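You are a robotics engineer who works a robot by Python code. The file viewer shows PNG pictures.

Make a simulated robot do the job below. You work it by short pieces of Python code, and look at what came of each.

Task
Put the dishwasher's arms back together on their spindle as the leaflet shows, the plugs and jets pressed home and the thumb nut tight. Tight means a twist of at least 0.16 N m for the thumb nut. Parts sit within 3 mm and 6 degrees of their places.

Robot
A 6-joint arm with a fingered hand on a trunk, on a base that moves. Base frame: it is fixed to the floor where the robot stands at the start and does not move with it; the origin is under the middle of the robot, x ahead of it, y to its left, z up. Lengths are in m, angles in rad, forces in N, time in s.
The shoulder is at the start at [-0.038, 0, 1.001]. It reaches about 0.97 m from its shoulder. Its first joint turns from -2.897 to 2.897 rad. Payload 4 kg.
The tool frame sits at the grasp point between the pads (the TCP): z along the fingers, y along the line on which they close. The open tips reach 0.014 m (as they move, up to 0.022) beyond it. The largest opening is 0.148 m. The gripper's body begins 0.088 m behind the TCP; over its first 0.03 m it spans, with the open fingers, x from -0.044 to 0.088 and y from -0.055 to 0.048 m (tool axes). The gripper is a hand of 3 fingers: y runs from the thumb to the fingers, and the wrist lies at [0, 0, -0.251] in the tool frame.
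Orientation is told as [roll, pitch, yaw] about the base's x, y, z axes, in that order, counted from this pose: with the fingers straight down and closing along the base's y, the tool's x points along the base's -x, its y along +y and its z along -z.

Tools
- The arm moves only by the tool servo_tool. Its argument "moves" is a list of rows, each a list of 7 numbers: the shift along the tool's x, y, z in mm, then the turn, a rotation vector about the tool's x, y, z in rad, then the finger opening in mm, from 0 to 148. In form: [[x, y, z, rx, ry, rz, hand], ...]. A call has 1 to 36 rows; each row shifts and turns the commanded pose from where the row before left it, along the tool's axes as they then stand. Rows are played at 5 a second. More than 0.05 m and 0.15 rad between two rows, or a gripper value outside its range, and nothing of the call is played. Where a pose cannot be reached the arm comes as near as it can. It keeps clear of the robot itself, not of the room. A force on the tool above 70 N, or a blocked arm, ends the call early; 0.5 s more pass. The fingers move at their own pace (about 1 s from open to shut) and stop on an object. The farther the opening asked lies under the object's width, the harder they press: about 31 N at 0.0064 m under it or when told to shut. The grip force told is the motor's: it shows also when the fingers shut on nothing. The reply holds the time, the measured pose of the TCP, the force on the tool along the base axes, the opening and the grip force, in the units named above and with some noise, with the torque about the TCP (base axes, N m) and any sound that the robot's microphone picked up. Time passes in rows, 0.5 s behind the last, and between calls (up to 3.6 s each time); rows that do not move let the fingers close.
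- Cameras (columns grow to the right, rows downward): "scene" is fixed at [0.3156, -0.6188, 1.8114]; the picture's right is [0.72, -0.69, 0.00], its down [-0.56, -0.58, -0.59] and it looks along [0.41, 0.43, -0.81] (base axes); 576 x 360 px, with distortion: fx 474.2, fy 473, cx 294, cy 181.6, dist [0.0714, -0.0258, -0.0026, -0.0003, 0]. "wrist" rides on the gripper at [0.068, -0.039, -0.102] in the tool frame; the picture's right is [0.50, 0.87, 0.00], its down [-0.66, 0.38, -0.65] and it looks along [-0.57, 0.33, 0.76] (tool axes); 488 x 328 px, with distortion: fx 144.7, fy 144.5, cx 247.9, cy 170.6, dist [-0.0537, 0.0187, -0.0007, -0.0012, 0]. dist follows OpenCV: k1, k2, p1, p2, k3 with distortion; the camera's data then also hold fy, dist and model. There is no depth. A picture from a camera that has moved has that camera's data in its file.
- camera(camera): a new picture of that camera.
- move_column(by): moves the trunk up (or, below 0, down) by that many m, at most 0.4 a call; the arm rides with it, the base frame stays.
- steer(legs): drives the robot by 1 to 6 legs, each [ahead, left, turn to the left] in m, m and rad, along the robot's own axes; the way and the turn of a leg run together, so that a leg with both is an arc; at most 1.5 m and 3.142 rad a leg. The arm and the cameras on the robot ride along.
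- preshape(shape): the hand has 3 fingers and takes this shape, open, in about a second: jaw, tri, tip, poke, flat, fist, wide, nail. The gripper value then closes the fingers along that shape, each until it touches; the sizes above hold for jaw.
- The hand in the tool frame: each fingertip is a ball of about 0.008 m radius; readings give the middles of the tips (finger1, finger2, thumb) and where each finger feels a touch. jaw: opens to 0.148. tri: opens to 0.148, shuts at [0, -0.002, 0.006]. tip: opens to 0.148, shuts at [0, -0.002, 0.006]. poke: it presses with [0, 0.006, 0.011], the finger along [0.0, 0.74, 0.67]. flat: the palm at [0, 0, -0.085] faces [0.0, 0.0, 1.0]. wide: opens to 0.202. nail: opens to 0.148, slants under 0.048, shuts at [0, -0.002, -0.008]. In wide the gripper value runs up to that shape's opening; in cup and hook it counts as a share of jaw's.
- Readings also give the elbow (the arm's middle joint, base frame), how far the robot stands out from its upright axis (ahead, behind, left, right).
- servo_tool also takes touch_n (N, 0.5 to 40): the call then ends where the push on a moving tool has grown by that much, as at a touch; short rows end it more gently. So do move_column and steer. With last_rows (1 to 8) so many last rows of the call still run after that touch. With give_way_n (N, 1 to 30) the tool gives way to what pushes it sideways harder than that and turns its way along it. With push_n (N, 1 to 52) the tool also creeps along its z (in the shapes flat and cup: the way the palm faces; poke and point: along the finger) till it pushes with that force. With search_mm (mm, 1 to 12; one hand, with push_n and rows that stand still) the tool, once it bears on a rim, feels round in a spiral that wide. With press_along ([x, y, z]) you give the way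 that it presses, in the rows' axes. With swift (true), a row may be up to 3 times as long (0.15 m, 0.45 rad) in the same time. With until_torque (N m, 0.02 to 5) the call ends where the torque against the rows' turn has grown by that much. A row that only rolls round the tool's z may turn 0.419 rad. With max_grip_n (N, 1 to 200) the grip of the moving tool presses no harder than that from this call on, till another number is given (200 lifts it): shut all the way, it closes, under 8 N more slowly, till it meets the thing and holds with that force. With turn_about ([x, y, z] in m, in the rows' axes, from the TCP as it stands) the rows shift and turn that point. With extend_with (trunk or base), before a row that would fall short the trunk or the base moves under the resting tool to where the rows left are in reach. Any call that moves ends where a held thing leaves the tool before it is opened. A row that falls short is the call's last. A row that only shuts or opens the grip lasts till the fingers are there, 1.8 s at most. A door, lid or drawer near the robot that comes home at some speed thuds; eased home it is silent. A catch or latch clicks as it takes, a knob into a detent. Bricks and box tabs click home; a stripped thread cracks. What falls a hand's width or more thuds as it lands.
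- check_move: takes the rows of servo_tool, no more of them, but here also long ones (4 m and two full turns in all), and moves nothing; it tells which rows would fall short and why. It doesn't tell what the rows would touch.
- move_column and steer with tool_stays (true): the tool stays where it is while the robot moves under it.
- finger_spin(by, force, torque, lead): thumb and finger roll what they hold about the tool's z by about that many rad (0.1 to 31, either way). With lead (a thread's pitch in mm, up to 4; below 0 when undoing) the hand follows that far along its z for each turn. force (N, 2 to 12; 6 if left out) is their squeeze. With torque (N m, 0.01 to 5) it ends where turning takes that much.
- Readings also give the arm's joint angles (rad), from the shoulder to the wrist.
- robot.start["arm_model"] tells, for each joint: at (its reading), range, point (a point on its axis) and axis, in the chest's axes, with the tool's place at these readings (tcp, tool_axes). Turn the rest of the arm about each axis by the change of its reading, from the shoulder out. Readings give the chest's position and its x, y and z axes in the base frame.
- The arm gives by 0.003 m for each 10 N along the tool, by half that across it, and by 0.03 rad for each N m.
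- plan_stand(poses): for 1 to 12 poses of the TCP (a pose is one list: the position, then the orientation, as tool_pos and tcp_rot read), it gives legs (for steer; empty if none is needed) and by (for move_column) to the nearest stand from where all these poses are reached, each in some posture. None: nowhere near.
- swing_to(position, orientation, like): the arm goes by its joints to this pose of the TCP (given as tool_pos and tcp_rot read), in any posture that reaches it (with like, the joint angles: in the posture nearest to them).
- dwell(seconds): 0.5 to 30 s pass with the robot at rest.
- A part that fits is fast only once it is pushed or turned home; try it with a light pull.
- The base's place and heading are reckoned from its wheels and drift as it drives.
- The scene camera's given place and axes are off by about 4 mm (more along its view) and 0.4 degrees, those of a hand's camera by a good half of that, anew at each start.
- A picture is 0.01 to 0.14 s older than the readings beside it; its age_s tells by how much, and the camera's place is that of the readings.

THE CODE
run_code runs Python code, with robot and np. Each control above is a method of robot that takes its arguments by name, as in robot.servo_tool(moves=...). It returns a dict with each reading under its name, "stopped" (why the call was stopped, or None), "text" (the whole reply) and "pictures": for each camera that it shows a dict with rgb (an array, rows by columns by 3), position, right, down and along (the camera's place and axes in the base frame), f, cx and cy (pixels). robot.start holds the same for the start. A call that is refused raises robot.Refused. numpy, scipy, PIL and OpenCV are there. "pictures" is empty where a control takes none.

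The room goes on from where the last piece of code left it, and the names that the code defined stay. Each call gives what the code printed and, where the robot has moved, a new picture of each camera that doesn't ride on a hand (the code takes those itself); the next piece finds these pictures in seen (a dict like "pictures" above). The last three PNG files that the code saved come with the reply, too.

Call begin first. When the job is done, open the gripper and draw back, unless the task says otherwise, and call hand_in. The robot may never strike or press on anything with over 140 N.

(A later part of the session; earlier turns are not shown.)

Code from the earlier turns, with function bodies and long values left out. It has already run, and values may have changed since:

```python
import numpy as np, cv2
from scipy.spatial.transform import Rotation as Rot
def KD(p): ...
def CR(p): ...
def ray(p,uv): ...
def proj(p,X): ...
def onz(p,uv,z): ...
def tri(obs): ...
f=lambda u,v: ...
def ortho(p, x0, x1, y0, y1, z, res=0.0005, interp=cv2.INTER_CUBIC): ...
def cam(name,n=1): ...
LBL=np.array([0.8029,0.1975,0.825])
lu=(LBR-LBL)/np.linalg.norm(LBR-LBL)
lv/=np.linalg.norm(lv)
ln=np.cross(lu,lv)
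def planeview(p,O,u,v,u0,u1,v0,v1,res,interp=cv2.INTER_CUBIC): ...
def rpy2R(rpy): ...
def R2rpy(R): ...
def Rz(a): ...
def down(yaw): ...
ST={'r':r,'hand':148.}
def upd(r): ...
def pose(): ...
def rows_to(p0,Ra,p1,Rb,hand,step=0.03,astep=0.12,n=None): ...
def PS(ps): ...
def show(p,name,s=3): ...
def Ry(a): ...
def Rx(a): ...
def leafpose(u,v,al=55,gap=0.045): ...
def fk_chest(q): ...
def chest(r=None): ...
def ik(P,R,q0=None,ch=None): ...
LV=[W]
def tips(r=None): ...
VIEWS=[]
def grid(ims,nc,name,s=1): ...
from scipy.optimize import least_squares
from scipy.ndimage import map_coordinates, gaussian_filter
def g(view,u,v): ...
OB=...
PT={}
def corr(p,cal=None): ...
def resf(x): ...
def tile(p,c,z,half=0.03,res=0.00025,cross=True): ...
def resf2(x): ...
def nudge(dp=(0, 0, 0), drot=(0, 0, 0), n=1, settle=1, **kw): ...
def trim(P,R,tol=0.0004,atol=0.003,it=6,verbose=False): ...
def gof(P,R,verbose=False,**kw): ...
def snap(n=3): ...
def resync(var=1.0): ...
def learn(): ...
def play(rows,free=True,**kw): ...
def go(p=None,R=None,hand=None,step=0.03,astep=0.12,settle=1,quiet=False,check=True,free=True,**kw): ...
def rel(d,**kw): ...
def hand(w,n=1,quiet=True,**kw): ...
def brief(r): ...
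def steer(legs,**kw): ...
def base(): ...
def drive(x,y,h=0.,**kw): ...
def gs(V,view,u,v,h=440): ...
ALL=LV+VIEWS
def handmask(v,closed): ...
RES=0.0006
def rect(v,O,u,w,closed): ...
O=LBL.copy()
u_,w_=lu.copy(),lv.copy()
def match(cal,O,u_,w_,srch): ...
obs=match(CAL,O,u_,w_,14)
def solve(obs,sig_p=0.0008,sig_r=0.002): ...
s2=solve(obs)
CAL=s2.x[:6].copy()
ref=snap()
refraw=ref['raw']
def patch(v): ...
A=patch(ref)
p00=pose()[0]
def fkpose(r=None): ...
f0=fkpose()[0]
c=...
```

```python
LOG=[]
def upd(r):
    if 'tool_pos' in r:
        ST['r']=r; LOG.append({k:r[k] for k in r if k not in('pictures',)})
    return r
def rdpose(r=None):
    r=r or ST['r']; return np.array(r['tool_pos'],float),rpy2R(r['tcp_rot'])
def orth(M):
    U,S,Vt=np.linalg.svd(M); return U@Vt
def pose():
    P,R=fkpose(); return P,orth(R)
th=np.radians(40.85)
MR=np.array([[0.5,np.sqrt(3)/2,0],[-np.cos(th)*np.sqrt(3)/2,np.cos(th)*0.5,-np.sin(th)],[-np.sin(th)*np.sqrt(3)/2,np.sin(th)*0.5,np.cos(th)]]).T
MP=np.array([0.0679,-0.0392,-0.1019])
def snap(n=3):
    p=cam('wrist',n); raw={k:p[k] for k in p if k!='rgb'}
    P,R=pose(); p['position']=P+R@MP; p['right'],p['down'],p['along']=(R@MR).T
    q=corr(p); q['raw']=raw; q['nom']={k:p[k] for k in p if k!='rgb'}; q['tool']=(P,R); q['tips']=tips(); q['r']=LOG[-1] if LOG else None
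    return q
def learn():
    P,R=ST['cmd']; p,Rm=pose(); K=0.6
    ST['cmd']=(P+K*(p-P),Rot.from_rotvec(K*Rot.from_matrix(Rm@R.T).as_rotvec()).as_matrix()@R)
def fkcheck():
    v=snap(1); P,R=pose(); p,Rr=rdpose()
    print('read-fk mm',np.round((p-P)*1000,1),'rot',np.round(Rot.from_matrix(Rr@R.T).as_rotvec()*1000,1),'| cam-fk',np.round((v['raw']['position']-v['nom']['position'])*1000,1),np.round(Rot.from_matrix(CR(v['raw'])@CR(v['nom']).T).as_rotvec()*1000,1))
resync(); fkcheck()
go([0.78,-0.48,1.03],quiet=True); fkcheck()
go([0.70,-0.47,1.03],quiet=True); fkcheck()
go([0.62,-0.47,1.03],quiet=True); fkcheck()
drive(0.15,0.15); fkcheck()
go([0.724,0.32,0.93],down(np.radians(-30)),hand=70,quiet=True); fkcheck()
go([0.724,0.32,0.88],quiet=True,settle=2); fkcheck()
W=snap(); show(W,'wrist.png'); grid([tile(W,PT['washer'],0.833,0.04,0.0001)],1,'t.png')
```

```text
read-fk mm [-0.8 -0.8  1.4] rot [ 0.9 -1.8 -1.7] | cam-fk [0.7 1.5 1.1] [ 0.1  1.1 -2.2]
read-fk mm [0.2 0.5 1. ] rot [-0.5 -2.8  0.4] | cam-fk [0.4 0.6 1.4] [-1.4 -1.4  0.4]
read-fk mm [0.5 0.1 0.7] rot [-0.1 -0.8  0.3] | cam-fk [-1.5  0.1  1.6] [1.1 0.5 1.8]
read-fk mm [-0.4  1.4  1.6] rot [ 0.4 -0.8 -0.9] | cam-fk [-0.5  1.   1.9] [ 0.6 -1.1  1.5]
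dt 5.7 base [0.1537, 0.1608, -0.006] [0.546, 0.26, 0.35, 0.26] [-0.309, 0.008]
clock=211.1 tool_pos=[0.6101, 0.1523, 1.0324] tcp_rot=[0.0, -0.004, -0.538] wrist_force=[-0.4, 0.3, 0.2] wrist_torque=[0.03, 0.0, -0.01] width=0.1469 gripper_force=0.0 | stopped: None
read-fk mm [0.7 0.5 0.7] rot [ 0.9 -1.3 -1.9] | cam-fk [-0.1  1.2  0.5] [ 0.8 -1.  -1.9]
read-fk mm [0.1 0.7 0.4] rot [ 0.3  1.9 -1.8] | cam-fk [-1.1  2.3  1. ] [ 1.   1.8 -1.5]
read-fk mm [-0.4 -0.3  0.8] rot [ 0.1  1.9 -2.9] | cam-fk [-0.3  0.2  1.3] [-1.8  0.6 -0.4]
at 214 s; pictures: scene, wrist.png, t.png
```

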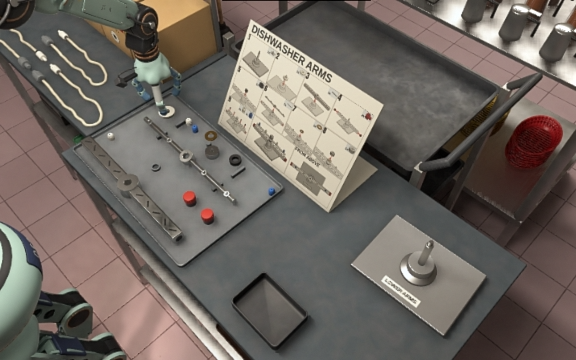

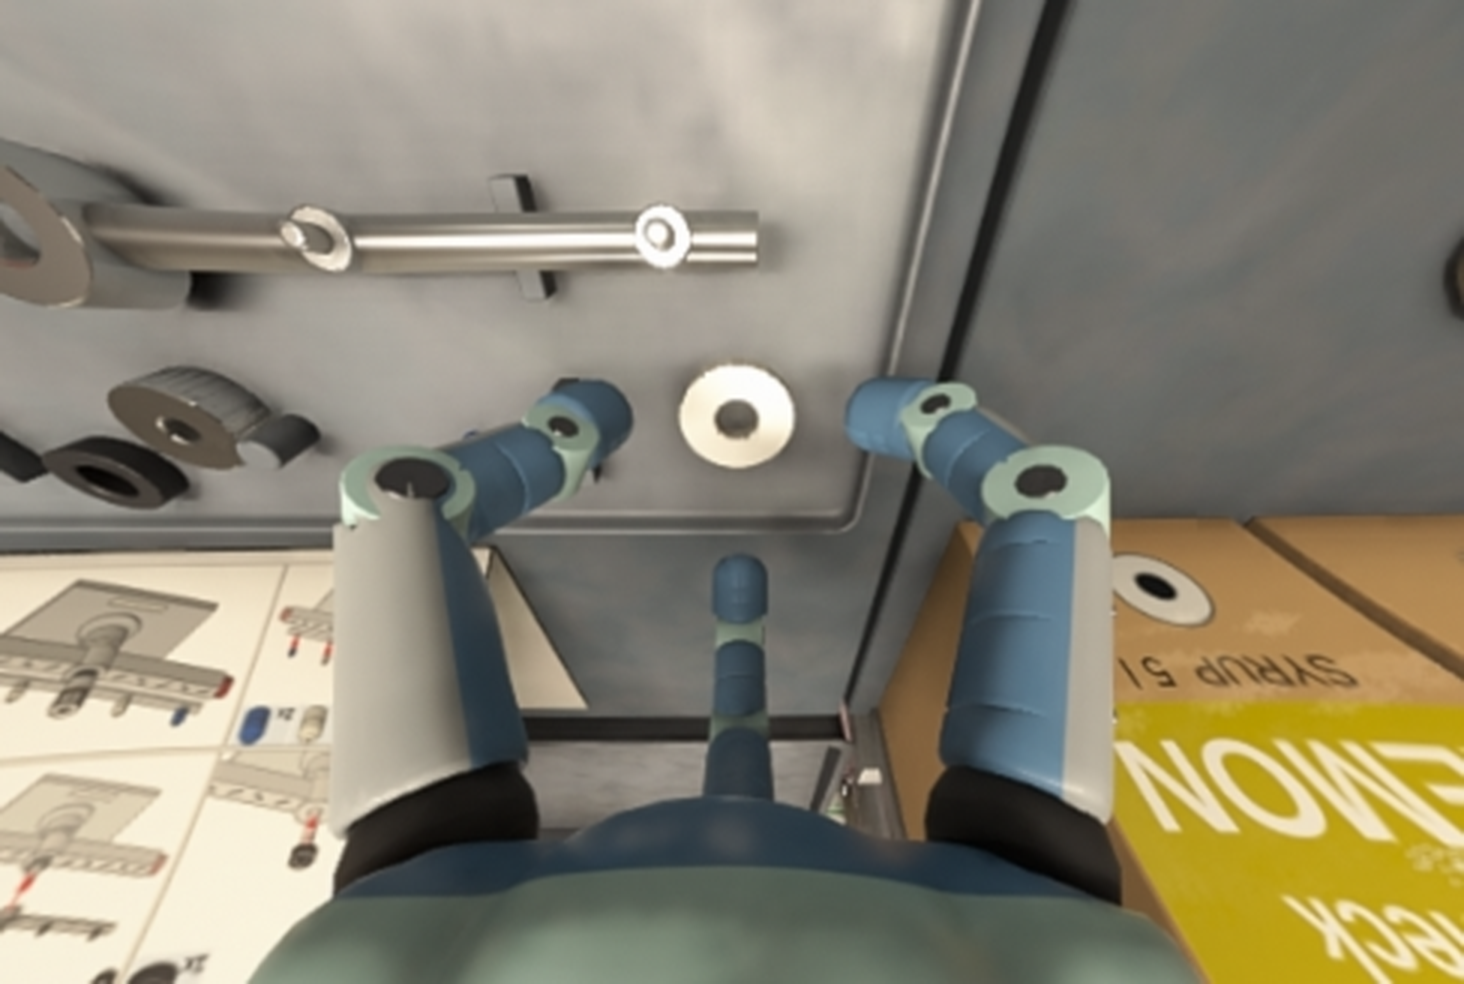

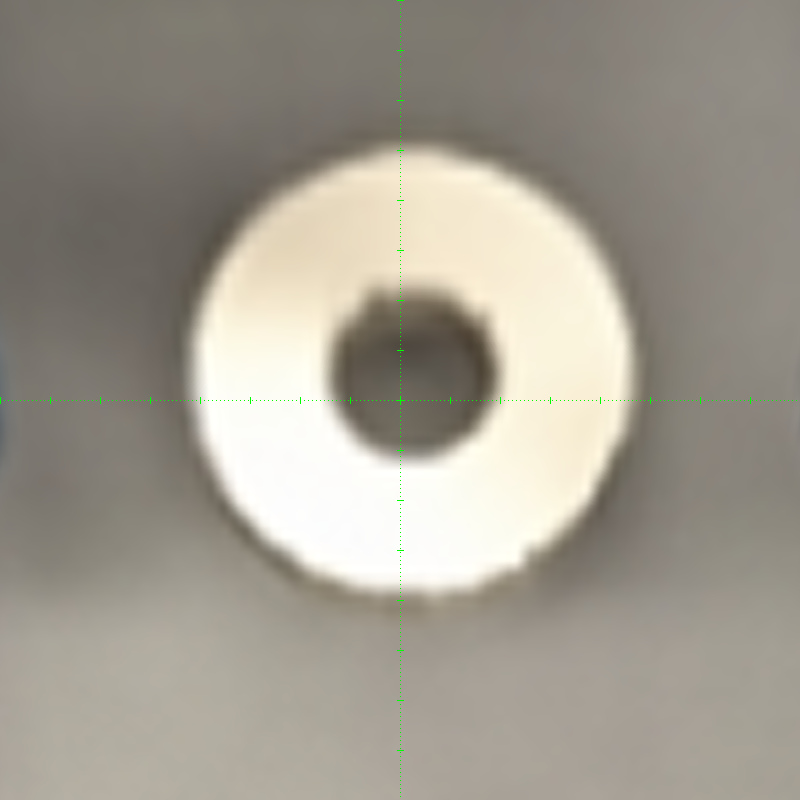

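```python
def fitcircle(v,c,z,r,w=0.003,sign=0,ang=None,fixr=False,chan=None,it=3):
    c=np.array(c[:2],float)
    img=v['rgb'].astype(np.float32)
    img=img if chan is None else (img@np.array(chan,np.float32))[...,None]
    A=np.radians(np.arange(0,360,5.) if ang is None else np.array(ang,float))
    for k in range(it):
        t=np.linspace(-w,w,41); D=np.c_[np.cos(A),np.sin(A)]
        X=c+(r+t)[None,:,None]*D[:,None,:]
        uv=proj(v,np.c_[X.reshape(-1,2),np.full(X.size//2,z)])
        prof=np.stack([map_coordinates(img[...,ch],[uv[:,1],uv[:,0]],order=3,mode='nearest').reshape(len(A),-1) for ch in range(img.shape[2])],-1)
        gr=np.gradient(gaussian_filter(prof,(0,1.5,0)),axis=1)
        sc=np.linalg.norm(gr,axis=2) if sign==0 else sign*gr.mean(2)
        j=sc[:,2:-2].argmax(1)+2; st=sc[np.arange(len(A)),j]; ok=st>0.3*np.median(st)
        E=(c+(r+t[j])[:,None]*D)[ok]
        fun=(lambda x:np.linalg.norm(E-x[:2],axis=1)-(r if fixr else x[2]))
        s=least_squares(fun,np.r_[c,r],loss='cauchy',f_scale=0.0003,x_scale=0.001)
        c=s.x[:2]; r=r if fixr else s.x[2]; w=max(w*0.7,0.0015)
    return np.r_[c,z],r,float(np.median(np.abs(s.fun)))
c,rr,e=fitcircle(W,[0.7267,0.3188],0.833,0.022,sign=-1); print(c,rr,e)
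print(fitcircle(W,c,0.833,0.0085,sign=1))
def centre(xy,R=None,z=None,tol=0.0006,n=4):
    for i in range(n):
        P,Rm=pose(); e=np.r_[np.array(xy[:2])-P[:2],0 if z is None else z-P[2]]
        w=np.zeros(3) if R is None else Rot.from_matrix(R@Rm.T).as_rotvec()
        if np.linalg.norm(e)<tol and np.linalg.norm(w)<0.004: break
        if np.linalg.norm(w)<0.003: w=w*0
        nudge(e,w,settle=2)
    resync(); P,Rm=pose(); print('centred: err mm',np.round((np.array(xy[:2])-P[:2])*1000,1),'z',round(P[2],4),'rpy',np.round(R2rpy(Rm),3))
def touch(d,n=3.,step=0.002,**kw):
    P,R=ST['cmd']; d=np.array(d,float); k=int(min(36,np.ceil(np.linalg.norm(d)/step)))
    r=play(rows_to(P,R,P+d,R,ST['hand'],n=k),touch_n=n,free=False,**kw); brief(r); print('   fk',pose()[0]); return r
go([c[0],c[1],0.852],hand=62,quiet=True); centre(c,down(np.radians(-30)))
r=touch([0,0,-0.022],2.5,0.001); print(tips())
W=snap(); show(W,'wrist.png')
```

```text
[0.7268 0.3192 0.833 ] 0.0219476932660325 0.00013264166328782155
(array([0.7265, 0.3191, 0.833 ]), np.float64(0.008418768368845378), 0.00013391159606407702)
centred: err mm [1.9 0.7] z 0.8511 rpy [ 0.     0.004 -0.525]
clock=220.0 tool_pos=[0.726, 0.3196, 0.846] tcp_rot=[-0.001, 0.003, -0.524] wrist_force=[0.2, -0.1, -0.5] wrist_torque=[-0.01, 0.03, 0.03] width=0.061 gripper_force=0.1 | stopped: stopped in row 7: the force on the tool changed by as much as was asked; the commanded pose now lies on the row's line, as far along as the tool got
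   > touch: [-, -, [-0.0016, -0.0423, 0.0147]]
   > stopped in row 7: the force on the tool changed by as much as was asked; the commanded pose now lies on the row's line, as far along as the tool got
   fk [0.7262 0.3188 0.8462]
[[ 0.0327  0.0184  0.0056]
 [-0.0337  0.0188  0.006 ]
 [-0.0004 -0.0392  0.006 ]]
at 220 s; pictures: scene, wrist.png
```

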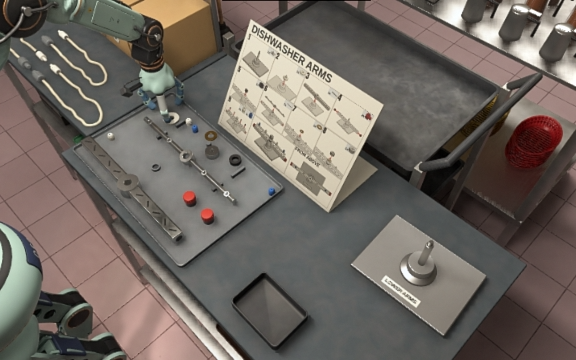

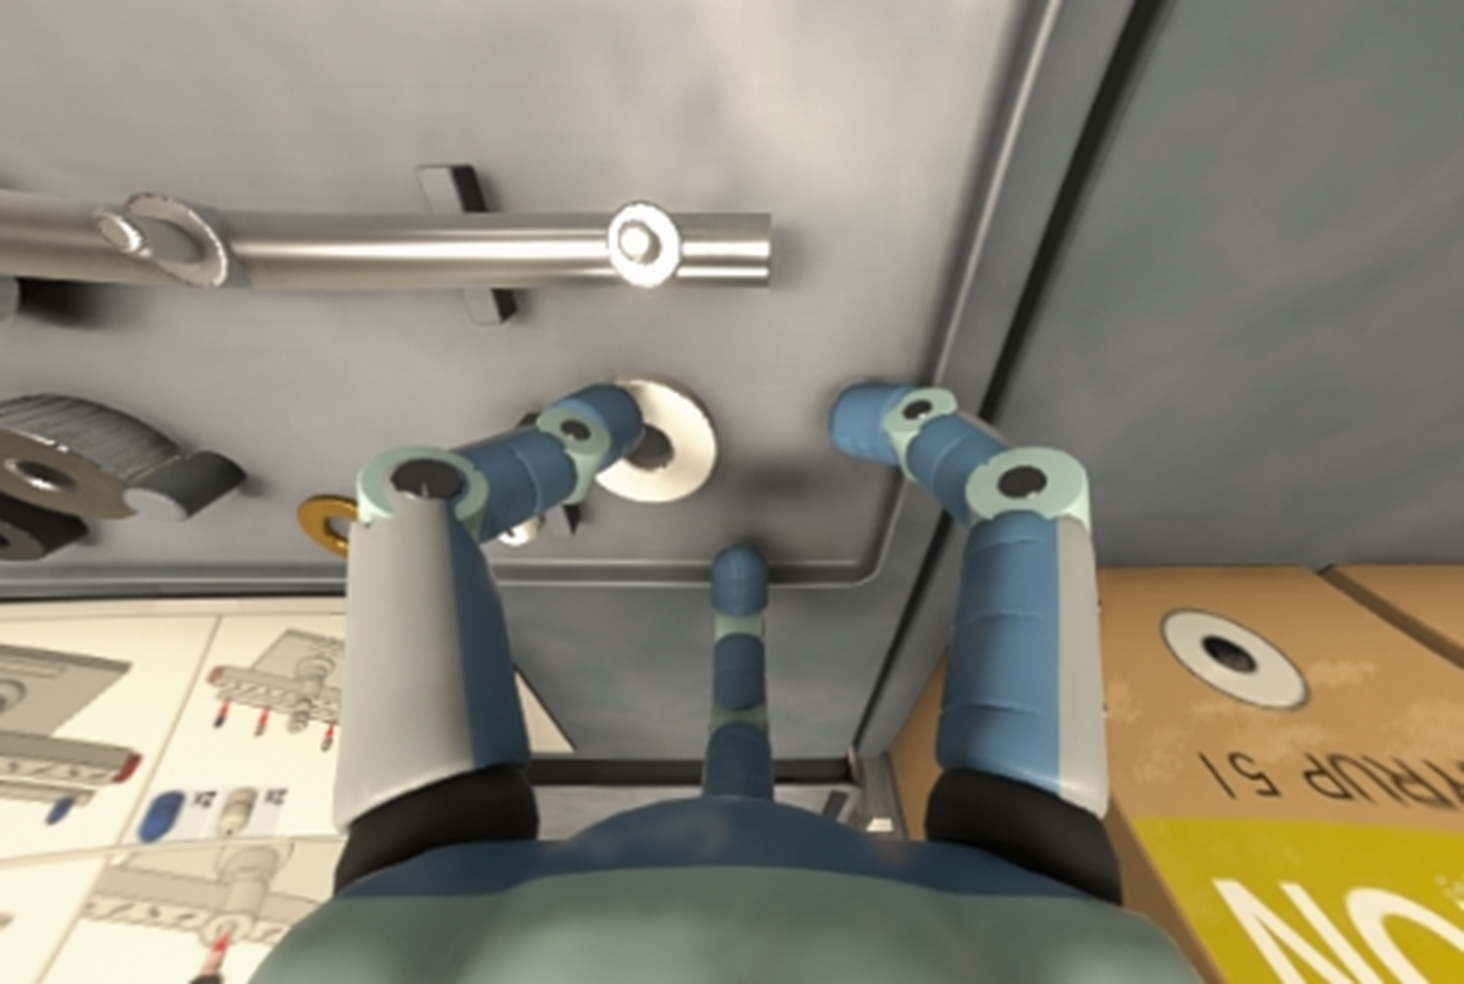

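```python
for l in LOG[-8:]:
    print(l['clock'],l['tool_pos'],l['tcp_rot'],l['wrist_force'],l['width'],l['gripper_force'],l['stopped'],[t for t in l['text'].split('\n') if t.startswith(('touch','sound','heard'))], np.array(l['fingertips']).round(3).tolist())
rel([0,0,0.03],step=0.005)
W=snap(); show(W,'wrist.png')
```

```text
213.3 [0.7261, 0.3167, 0.9318] [0.002, -0.002, -0.53] [0.3, 0.4, -1.1] 0.0695 0.1 None [] [[0.037, 0.021, 0.006], [-0.037, 0.021, 0.006], [0.0, -0.042, 0.006]]
214.2 [0.7226, 0.3205, 0.8812] [0.002, -0.002, -0.53] [0.6, 0.6, -0.8] 0.0694 0.1 None [] [[0.037, 0.021, 0.006], [-0.037, 0.021, 0.006], [0.0, -0.042, 0.006]]
215.1 [0.7264, 0.3186, 0.853] [0.002, -0.002, -0.53] [0.0, 0.0, 0.1] 0.0573 0.0 None [] [[0.03, 0.017, 0.006], [-0.031, 0.017, 0.006], [0.0, -0.038, 0.006]]
215.8 [0.7259, 0.3198, 0.8527] [-0.006, 0.0, -0.521] [0.2, 0.3, -0.5] 0.0608 0.1 None [] [[0.033, 0.018, 0.006], [-0.034, 0.019, 0.006], [-0.0, -0.039, 0.006]]
216.6 [0.7245, 0.3208, 0.8526] [-0.001, 0.003, -0.524] [0.7, 0.0, 0.3] 0.0608 0.0 None [] [[0.033, 0.018, 0.006], [-0.034, 0.019, 0.006], [-0.0, -0.039, 0.006]]
217.3 [0.7278, 0.3198, 0.8524] [0.001, 0.003, -0.524] [-1.0, -0.1, 0.3] 0.0608 0.0 None [] [[0.033, 0.018, 0.006], [-0.034, 0.019, 0.006], [-0.0, -0.039, 0.006]]
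218.1 [0.7251, 0.3197, 0.852] [0.001, 0.001, -0.524] [-0.2, 0.3, 0.5] 0.0608 0.1 None [] [[0.033, 0.018, 0.006], [-0.034, 0.019, 0.006], [-0.0, -0.039, 0.006]]
220.0 [0.726, 0.3196, 0.846] [-0.001, 0.003, -0.524] [0.2, -0.1, -0.5] 0.061 0.1 stopped in row 7: the force on the tool changed by as much as was asked; the commanded pose now lies on the row's line, as far along as the tool got ['touch: [-, -, [-0.0016, -0.0423, 0.0147]]'] [[0.033, 0.018, 0.006], [-0.034, 0.019, 0.006], [-0.0, -0.039, 0.006]]
clock=221.8 tool_pos=[0.7276, 0.3192, 0.8757] tcp_rot=[-0.001, 0.003, -0.524] wrist_force=[0.2, -0.2, 0.4] wrist_torque=[-0.02, -0.03, -0.03] width=0.061 gripper_force=0.0 | stopped: None
at 222 s; pictures: scene, wrist.png
```

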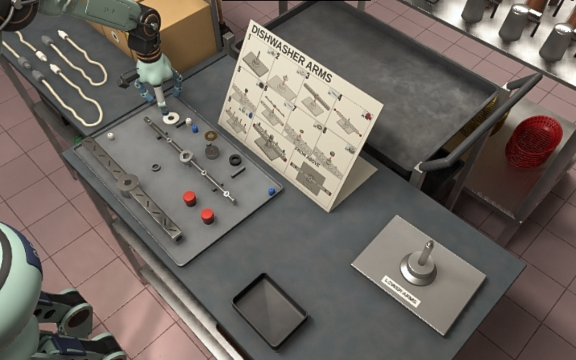

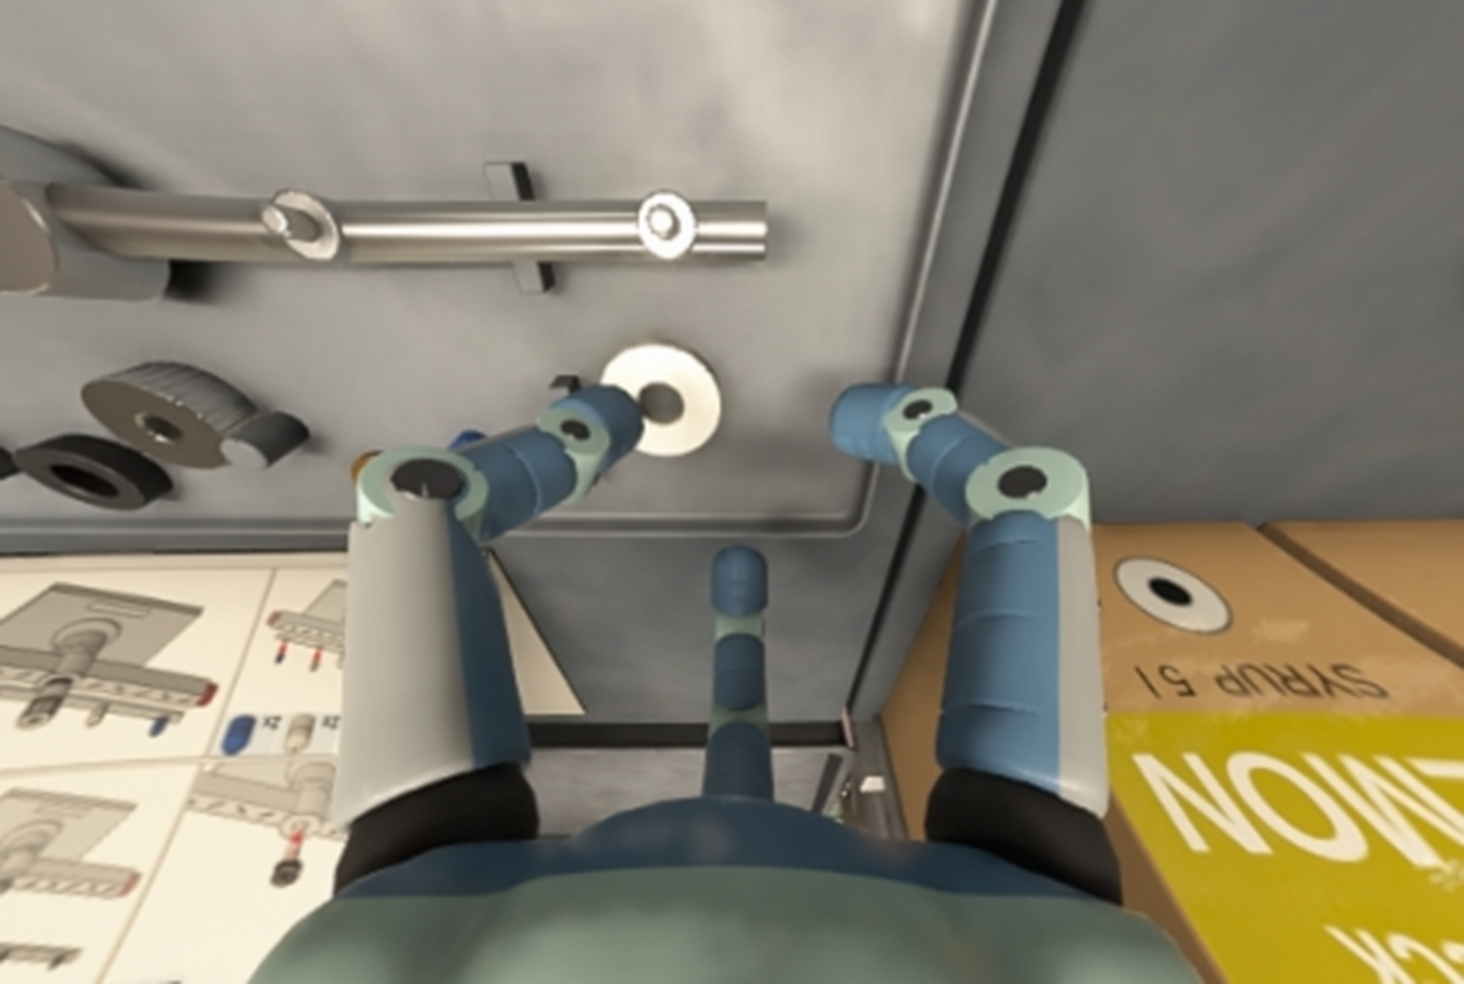

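```python
rel([0,0,0.04],quiet=True)
for sh in ['tip','jaw']:
    upd(robot.preshape(shape=sh)); 
    for a,b in [(70,62),(62,40),(40,50)]:
        hand(a,2); upd(robot.dwell(seconds=1.5)); t=ST['r']['clock']
        r=play([[0,0,0.6,0,0,0,b]]); print(sh,a,b,round(r['clock']-t,2),r['width'],np.round(tips(),3).tolist())
        for i in range(2):
            r=upd(robot.dwell(seconds=0.5)); print('     ',round(r['clock']-t,2),r['width'],np.round(tips(),3).tolist())
```

```text
tip 70 62 0.9 0.0595 [[0.032, 0.019, 0.006], [-0.032, 0.018, 0.006], [0.0, -0.038, 0.006]]
      1.4 0.0622 [[0.034, 0.02, 0.006], [-0.034, 0.019, 0.006], [0.0, -0.04, 0.006]]
      1.9 0.0622 [[0.034, 0.02, 0.006], [-0.034, 0.019, 0.006], [0.0, -0.04, 0.006]]
tip 62 40 1.0 0.0393 [[0.018, 0.01, 0.003], [-0.018, 0.01, 0.004], [-0.0, -0.024, 0.004]]
      1.5 0.0415 [[0.024, 0.015, 0.006], [-0.024, 0.015, 0.004], [-0.0, -0.028, 0.006]]
      2.0 0.0413 [[0.024, 0.015, 0.006], [-0.024, 0.015, 0.004], [-0.0, -0.028, 0.006]]
tip 40 50 0.6 0.051 [[0.027, 0.016, 0.006], [-0.028, 0.016, 0.007], [-0.001, -0.033, 0.006]]
      1.1 0.051 [[0.027, 0.016, 0.006], [-0.029, 0.017, 0.006], [-0.001, -0.033, 0.006]]
      1.6 0.051 [[0.027, 0.016, 0.006], [-0.029, 0.017, 0.006], [-0.001, -0.033, 0.006]]
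jaw 70 62 0.7 0.0612 [[0.033, 0.02, 0.006], [-0.033, 0.02, 0.006], [-0.0, -0.038, 0.006]]
      1.2 0.0612 [[0.033, 0.02, 0.006], [-0.034, 0.02, 0.006], [-0.0, -0.038, 0.006]]
      1.7 0.0612 [[0.033, 0.02, 0.006], [-0.034, 0.02, 0.006], [-0.0, -0.038, 0.006]]
jaw 62 40 1.3 0.0411 [[0.025, 0.014, 0.006], [-0.024, 0.014, 0.005], [0.001, -0.027, 0.006]]
      1.8 0.041 [[0.025, 0.014, 0.006], [-0.024, 0.015, 0.006], [-0.0, -0.027, 0.006]]
      2.3 0.041 [[0.025, 0.014, 0.006], [-0.024, 0.015, 0.006], [-0.0, -0.027, 0.006]]
jaw 40 50 0.6 0.0505 [[0.028, 0.016, 0.006], [-0.029, 0.016, 0.006], [-0.0, -0.033, 0.006]]
      1.1 0.0505 [[0.03, 0.016, 0.006], [-0.029, 0.016, 0.006], [-0.0, -0.033, 0.006]]
      1.6 0.0505 [[0.03, 0.016, 0.006], [-0.029, 0.016, 0.006], [-0.0, -0.033, 0.006]]
at 251 s; pictures: scene
```

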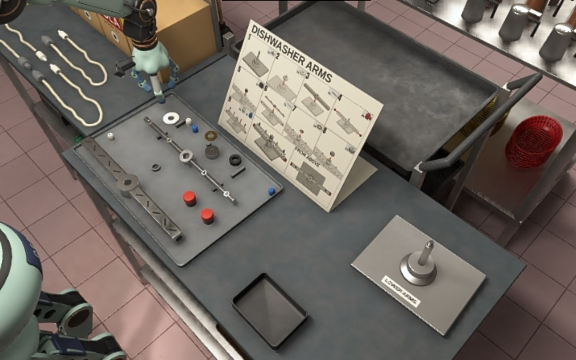

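```python
def setgrip(shape,w):
    if ST['r']['shape']!=shape: upd(robot.preshape(shape=shape))
    hand(w,1); r=upd(robot.dwell(seconds=1.0)); print(shape,'width',r['width'],np.round(tips(),4).tolist())
setgrip('jaw',60)
go([0.722,0.29,0.89],down(np.radians(-60)),quiet=True,settle=2,step=0.01)
W=snap(); c,rr,e=fitcircle(W,[0.722,0.291],0.833,0.022,w=0.007,sign=-1,it=5); print(c,rr,e)
go([c[0],c[1],0.865],quiet=True,settle=2,step=0.005)
W=snap(); c,rr,e=fitcircle(W,c,0.833,0.022,sign=-1); print(c,rr,e)
show(W,'wrist.png'); grid([tile(W,c,0.833,0.06,0.00015)],1,'t.png')
```

```text
jaw width 0.0603 [[0.0335, 0.019, 0.0061], [-0.0335, 0.0188, 0.0058], [-0.0011, -0.0381, 0.0061]]
[0.72   0.2896 0.833 ] 0.021971692850041063 8.828114193959458e-05
[0.72   0.2898 0.833 ] 0.021945731975797144 0.00014003679089242063
at 256 s; pictures: scene, wrist.png, t.png
```

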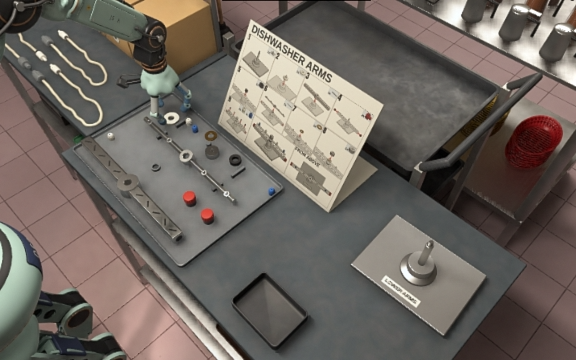

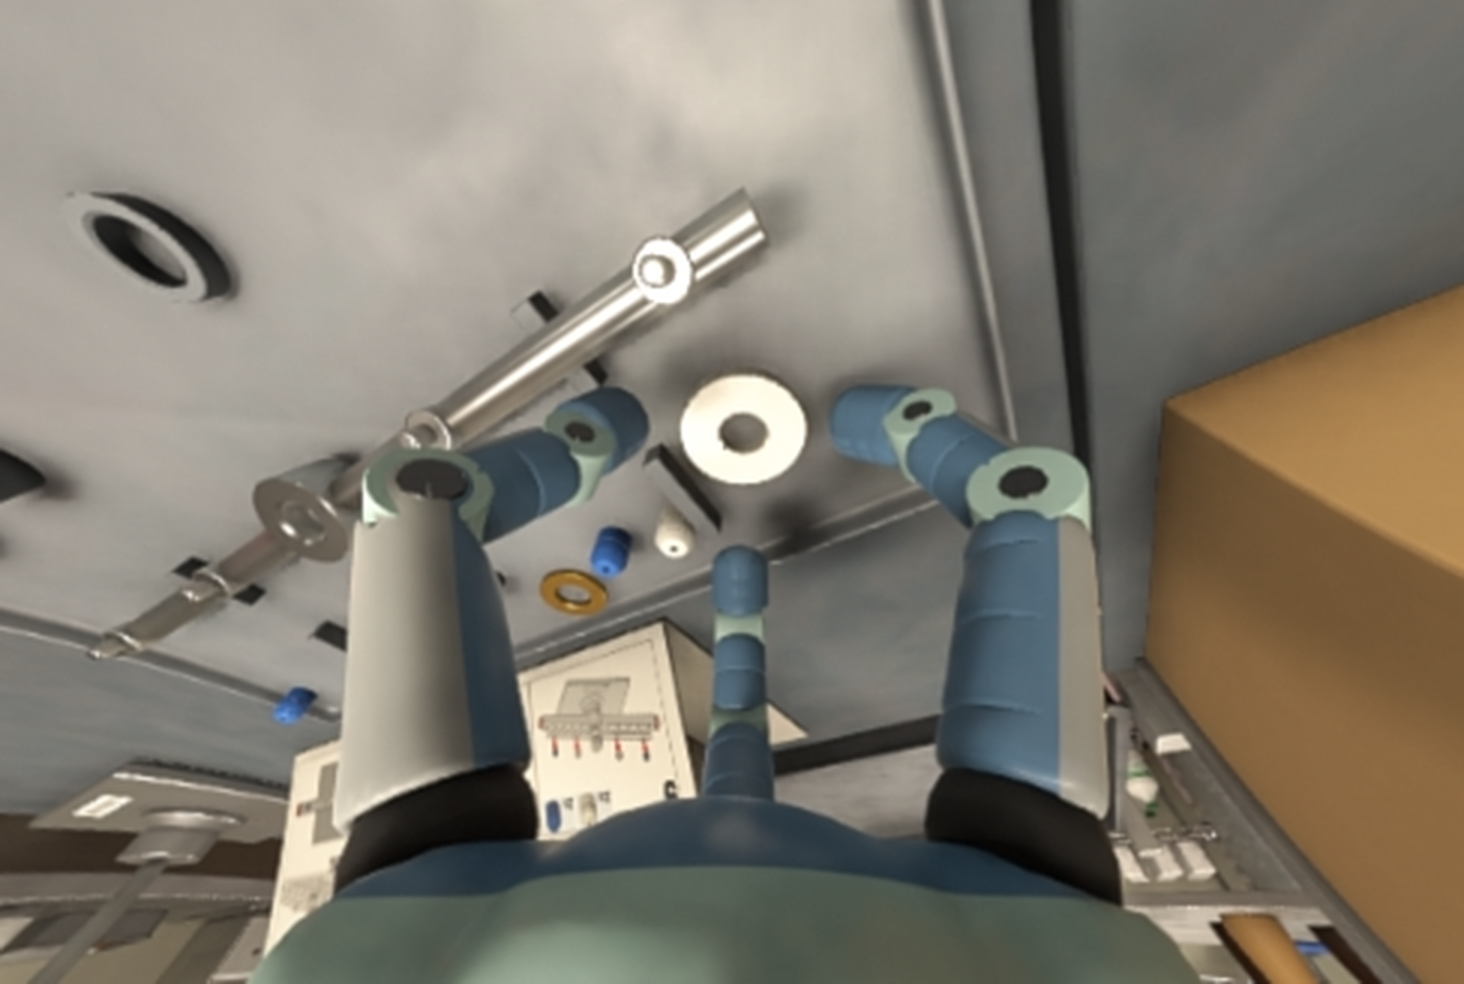

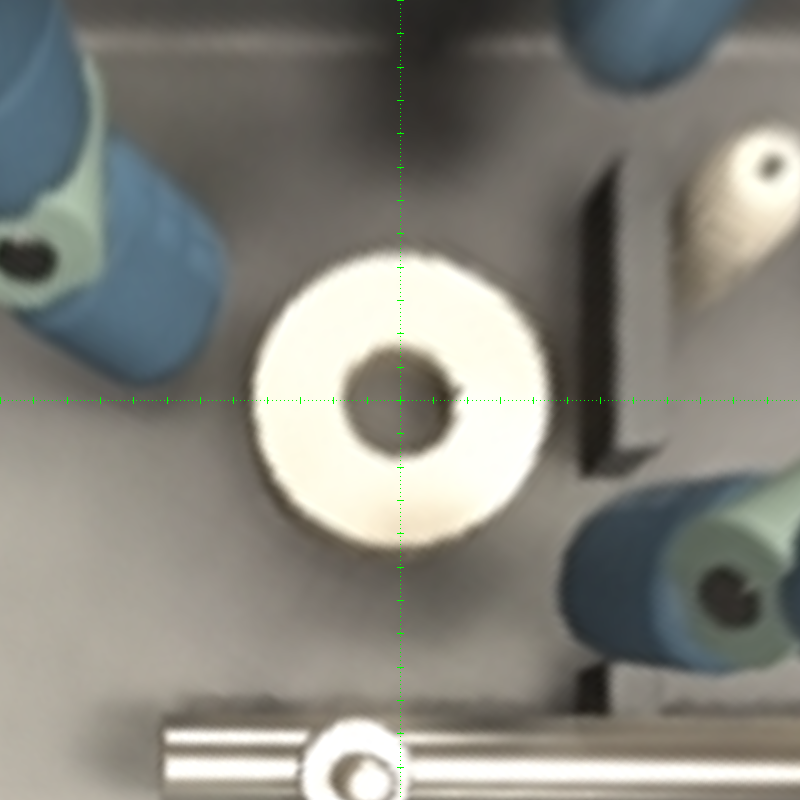

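```python
def toolray(uv):
    p=dict(W); p['position']=MP; p['right'],p['down'],p['along']=MR.T; p=corr(p)
    return p['position'],ray(p,uv)
def thumbpt(uv,x):
    o,d=toolray(uv); return o+d*(x-o[0])/d[0]
print('jaw60 distal',thumbpt(f(578,432),0.009),'middle',thumbpt(f(432,482),0.011))
g2=lambda u,v:((u+.5)/2-.5,(v+.5)/2-.5)
print('jaw20 distal',thumbpt(g2(431,304),0.009),'middle',thumbpt(g2(341,325),0.011))
print('nail20 distal',thumbpt(g2(1381-976,953-656),0.009),'middle',thumbpt(g2(1291-976,975-656),0.011))
print('open distal',thumbpt(f(420,364),0.009),'middle',thumbpt(f(390,480),0.011))
# rinse arm stubs from the stored survey
OB2={'s1':[(1,1183,141),(7,1617,208),(8,550,810),(9,1425,750),(6,578,169)],'s2':[(1,1353,145),(2,472,766),(7,1510,80),(8,659,670),(9,1571,776),(10,464,1158)],'s3':[(1,1647,147),(0,562,236),(3,1427,660),(11,1389,1292)],'s4':[(1,1820,146),(11,1515,1358),(0,603,333)]}
for k,o in OB2.items():
    X,res=tri([(corr(g(*a)[0]),g(*a)[1]) for a in o]); PT[k]=X; print(k,X,np.abs(res).max())
for k,o in OB.items():
    X,res=tri([(corr(g(*a)[0]),g(*a)[1]) for a in o]); PT[k]=X; print(k,X,np.abs(res).max())
```

```text
jaw60 distal [ 0.009  -0.0456 -0.0188] middle [ 0.011  -0.0605 -0.0488]
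jaw20 distal [ 0.009  -0.0299 -0.0166] middle [ 0.011  -0.0503 -0.0438]
nail20 distal [ 0.009  -0.0388 -0.019 ] middle [ 0.011  -0.0561 -0.0451]
open distal [ 0.009  -0.0775 -0.0192] middle [ 0.011  -0.065  -0.0513]
s1 [ 0.6577 -0.028   0.8548] 1.5
s2 [0.6577 0.0454 0.8584] 79.1
s3 [0.6591 0.2116 0.8557] 1.5
s4 [0.6594 0.3037 0.8528] 1.7
brass [0.7608 0.1667 0.8265] 2.0
washer [0.724  0.3204 0.8326] 1.6
rhub [0.6601 0.1364 0.8513] 2.1
plugA [0.5876 0.0267 0.8512] 2.5
plugB [ 0.5876 -0.0441  0.8511] 2.0
nut [0.7226 0.1121 0.8432] 2.5
spacer [0.7507 0.0515 0.8355] 2.3
whub [0.5042 0.1613 0.8576] 2.1
jetW1 [0.7454 0.2428 0.8437] 1.9
jetB1 [0.7408 0.2098 0.8436] 1.6
jetW2 [0.5605 0.3425 0.8434] 0.5
jetB2 [ 0.7485 -0.0889  0.8449] 2.9
ring [0.5883 0.1767 0.8301] 2.4
at 256 s; pictures: none, as the robot has not moved
```

```python
go([c[0],c[1],0.85],quiet=True,settle=2,step=0.004)
W=snap(); c,rr,e=fitcircle(W,c,0.832,0.022,sign=-1); print(c,rr,e,pose()[0])
r=touch([0,0,-0.02],2.5,0.001)
W=snap(); show(W,'wrist.png'); print(fitcircle(W,c,0.832,0.022,sign=-1))
```

```text
[0.7192 0.2899 0.832 ] 0.022009304969462785 8.118645671137403e-05 [0.7185 0.2896 0.8489]
clock=260.4 tool_pos=[0.7208, 0.2905, 0.8381] tcp_rot=[0.003, -0.001, -1.049] wrist_force=[0.8, 0.0, 1.2] wrist_torque=[0.06, 0.01, -0.02] width=0.0604 gripper_force=0.1 | stopped: stopped in row 14: the force on the tool changed by as much as was asked; the commanded pose now lies on the row's line, as far along as the tool got
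   > touch: [[0.033, 0.0182, 0.0145], -, -]
   > stopped in row 14: the force on the tool changed by as much as was asked; the commanded pose now lies on the row's line, as far along as the tool got
   fk [0.721  0.2891 0.839 ]
(array([0.7215, 0.2893, 0.832 ]), np.float64(0.022250937242771232), 7.282133701425227e-05)
at 260 s; pictures: scene, wrist.png
```

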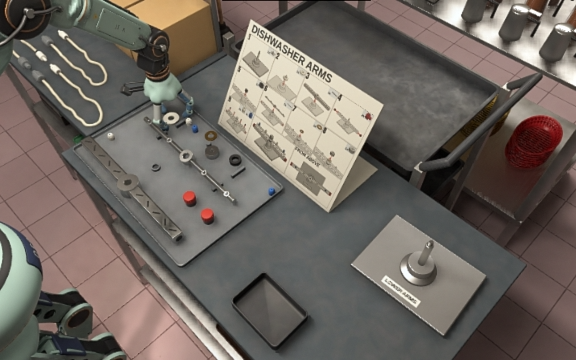

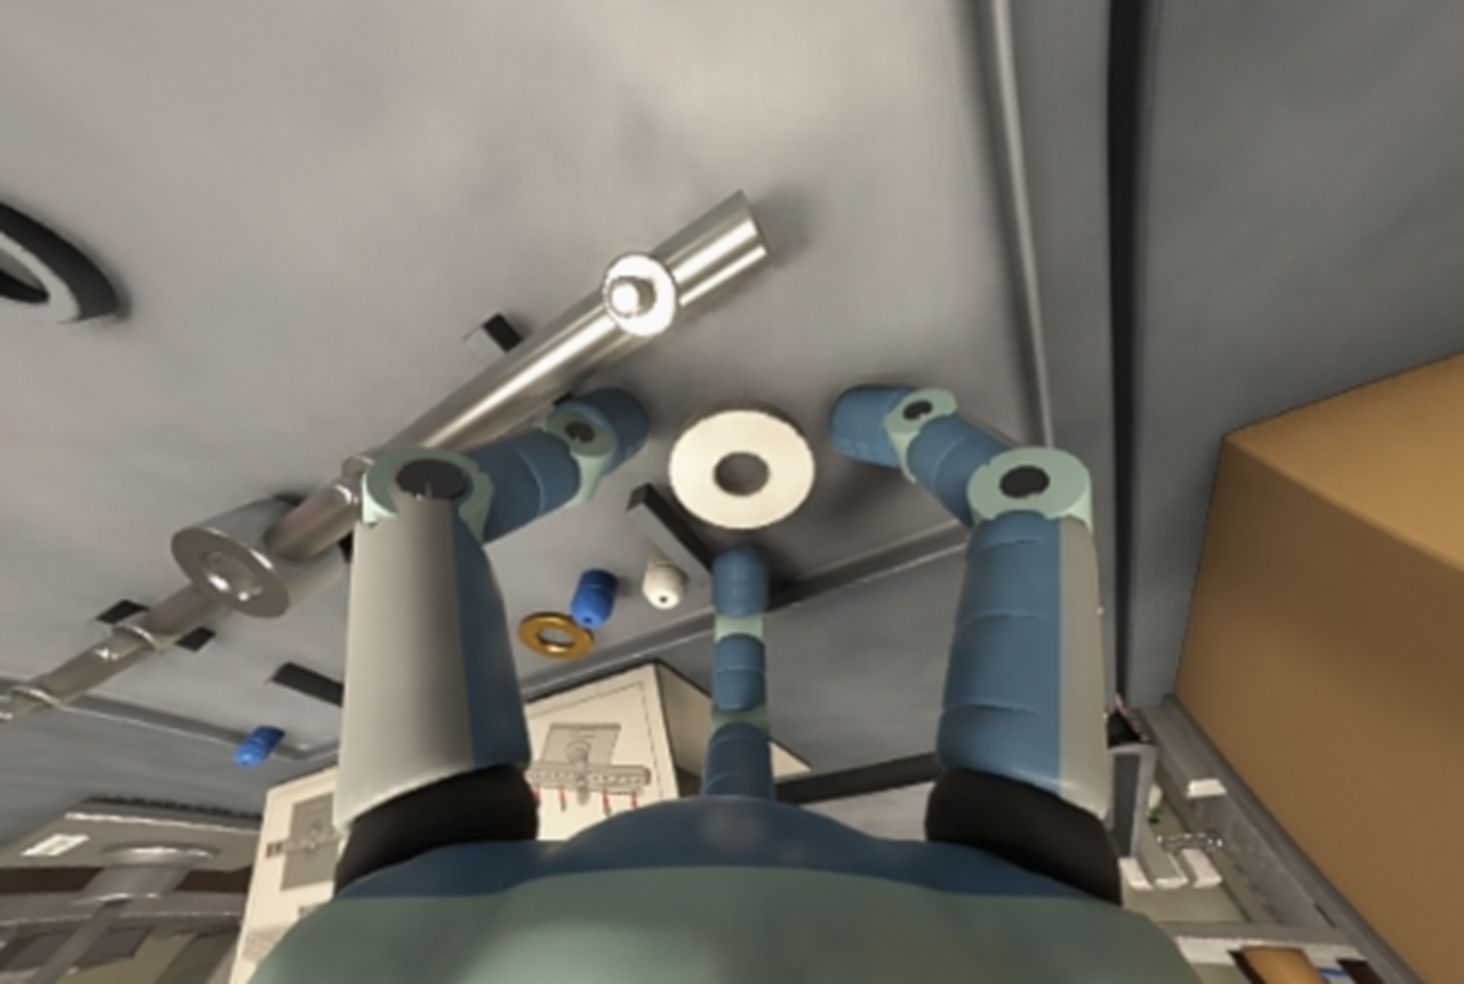

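```python
r=hand(0,3,quiet=False,max_grip_n=6); print(tips())
r=upd(robot.dwell(seconds=1)); brief(r); print(tips())
W1=snap()
r=rel([0,0,0.024],step=0.004); print(tips())
W=snap()
def crop(v,box=(170,110,330,220)): return v['rgb'][box[1]:box[3],box[0]:box[2]]
grid([crop(W1),crop(W)],2,'a.png',6)
```

```text
clock=262.1 tool_pos=[0.7208, 0.2906, 0.8383] tcp_rot=[0.001, -0.001, -1.046] wrist_force=[-0.4, -0.3, 0.9] mean force=[-0.19, 0.26, 0.95] wrist_torque=[0.01, 0.01, -0.02] width=0.0393 gripper_force=5.8 | stopped: None
   > touch: [[0.0205, 0.0126, 0.0086], [-0.0191, 0.0116, 0.008], [0.0004, -0.0197, 0.0079]]
[[ 0.0246  0.0145  0.0064]
 [-0.0241  0.0145  0.0054]
 [ 0.     -0.0253  0.0066]]
clock=263.1 tool_pos=[0.7208, 0.2906, 0.8383] tcp_rot=[0.001, -0.001, -1.046] wrist_force=[-0.3, 0.2, 0.0] mean force=[-0.45, 0.18, 0.99] wrist_torque=[0.02, 0.0, 0.0] width=0.0394 gripper_force=5.5 | stopped: None
   > touch: [[0.0205, 0.0131, 0.0081], [-0.0196, 0.0119, 0.0083], [-0.0008, -0.0197, 0.0074]]
[[ 0.0246  0.0145  0.0064]
 [-0.0241  0.0145  0.0054]
 [ 0.     -0.0253  0.0066]]
clock=264.5 tool_pos=[0.7204, 0.2897, 0.8506] tcp_rot=[0.001, -0.002, -1.048] wrist_force=[0.1, 0.4, 0.5] wrist_torque=[0.01, 0.01, -0.01] width=0.0238 gripper_force=0.1 | stopped: stopped in row 5: the held thing left the tool; the commanded pose is now the measured one
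   > stopped in row 5: the held thing left the tool; the commanded pose is now the measured one
[[ 0.018   0.0107  0.0063]
 [-0.0193  0.0107  0.0056]
 [-0.0003 -0.0184  0.0059]]
at 265 s; pictures: scene, a.png
```

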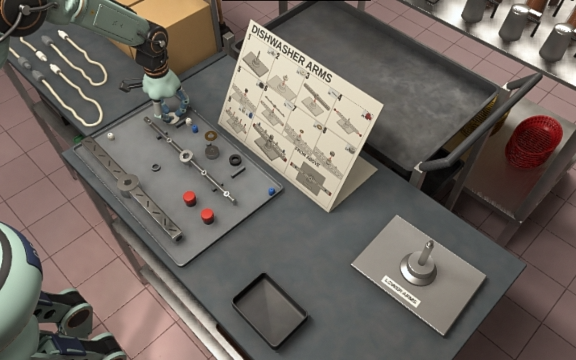

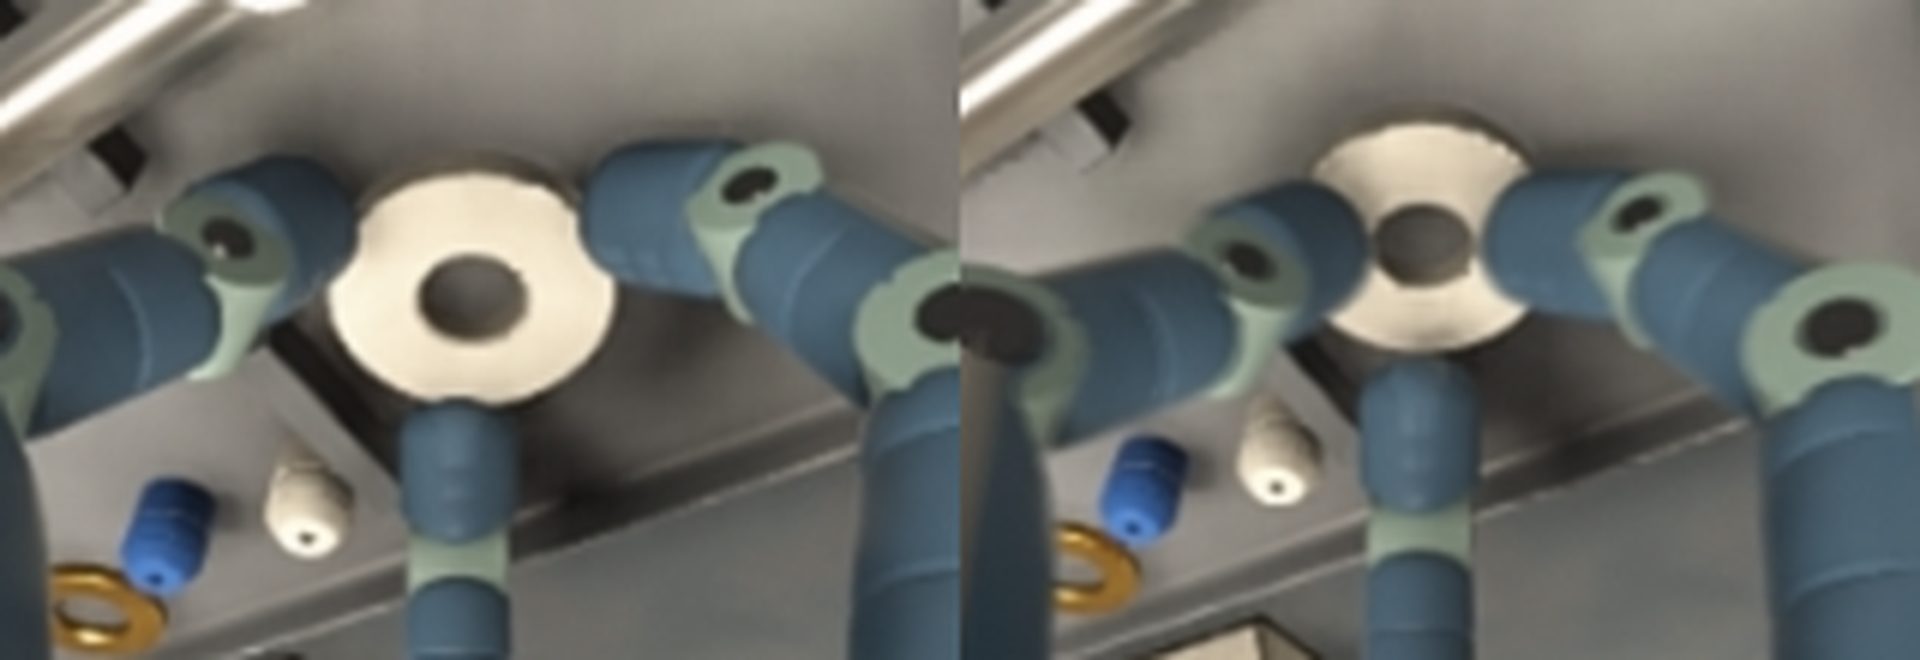

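```python
ST['hand']=24.
rel([0,0,0.05],step=0.01,quiet=True)
upd(robot.preshape(shape='nail')); ST['hand']=148.
for w in (64,58,54,50,46,54):
    setgrip('nail',w)
W=snap(); show(W,'wrist.png')
print('distal',thumbpt(f(578,432),0.009))
```

```text
nail width 0.0633 [[0.0335, 0.0189, 0.0008], [-0.0339, 0.0196, 0.0011], [0.0, -0.0392, 0.0013]]
nail width 0.0574 [[0.0326, 0.0171, -0.002], [-0.0314, 0.0185, -0.0013], [-0.0003, -0.0367, -0.0019]]
nail width 0.0542 [[0.0307, 0.0174, -0.0051], [-0.0305, 0.0175, -0.0039], [0.0001, -0.0348, -0.0049]]
nail width 0.0495 [[0.0291, 0.0172, -0.0072], [-0.0281, 0.0168, -0.0071], [-0.0002, -0.0326, -0.0071]]
nail width 0.0478 [[0.0267, 0.0152, -0.0086], [-0.0272, 0.0153, -0.0072], [0.0002, -0.0318, -0.0083]]
nail width 0.0525 [[0.0304, 0.0167, -0.0055], [-0.0301, 0.0176, -0.0039], [0.0001, -0.0343, -0.0047]]
distal [ 0.009  -0.0456 -0.0188]
at 280 s; pictures: scene, wrist.png
```

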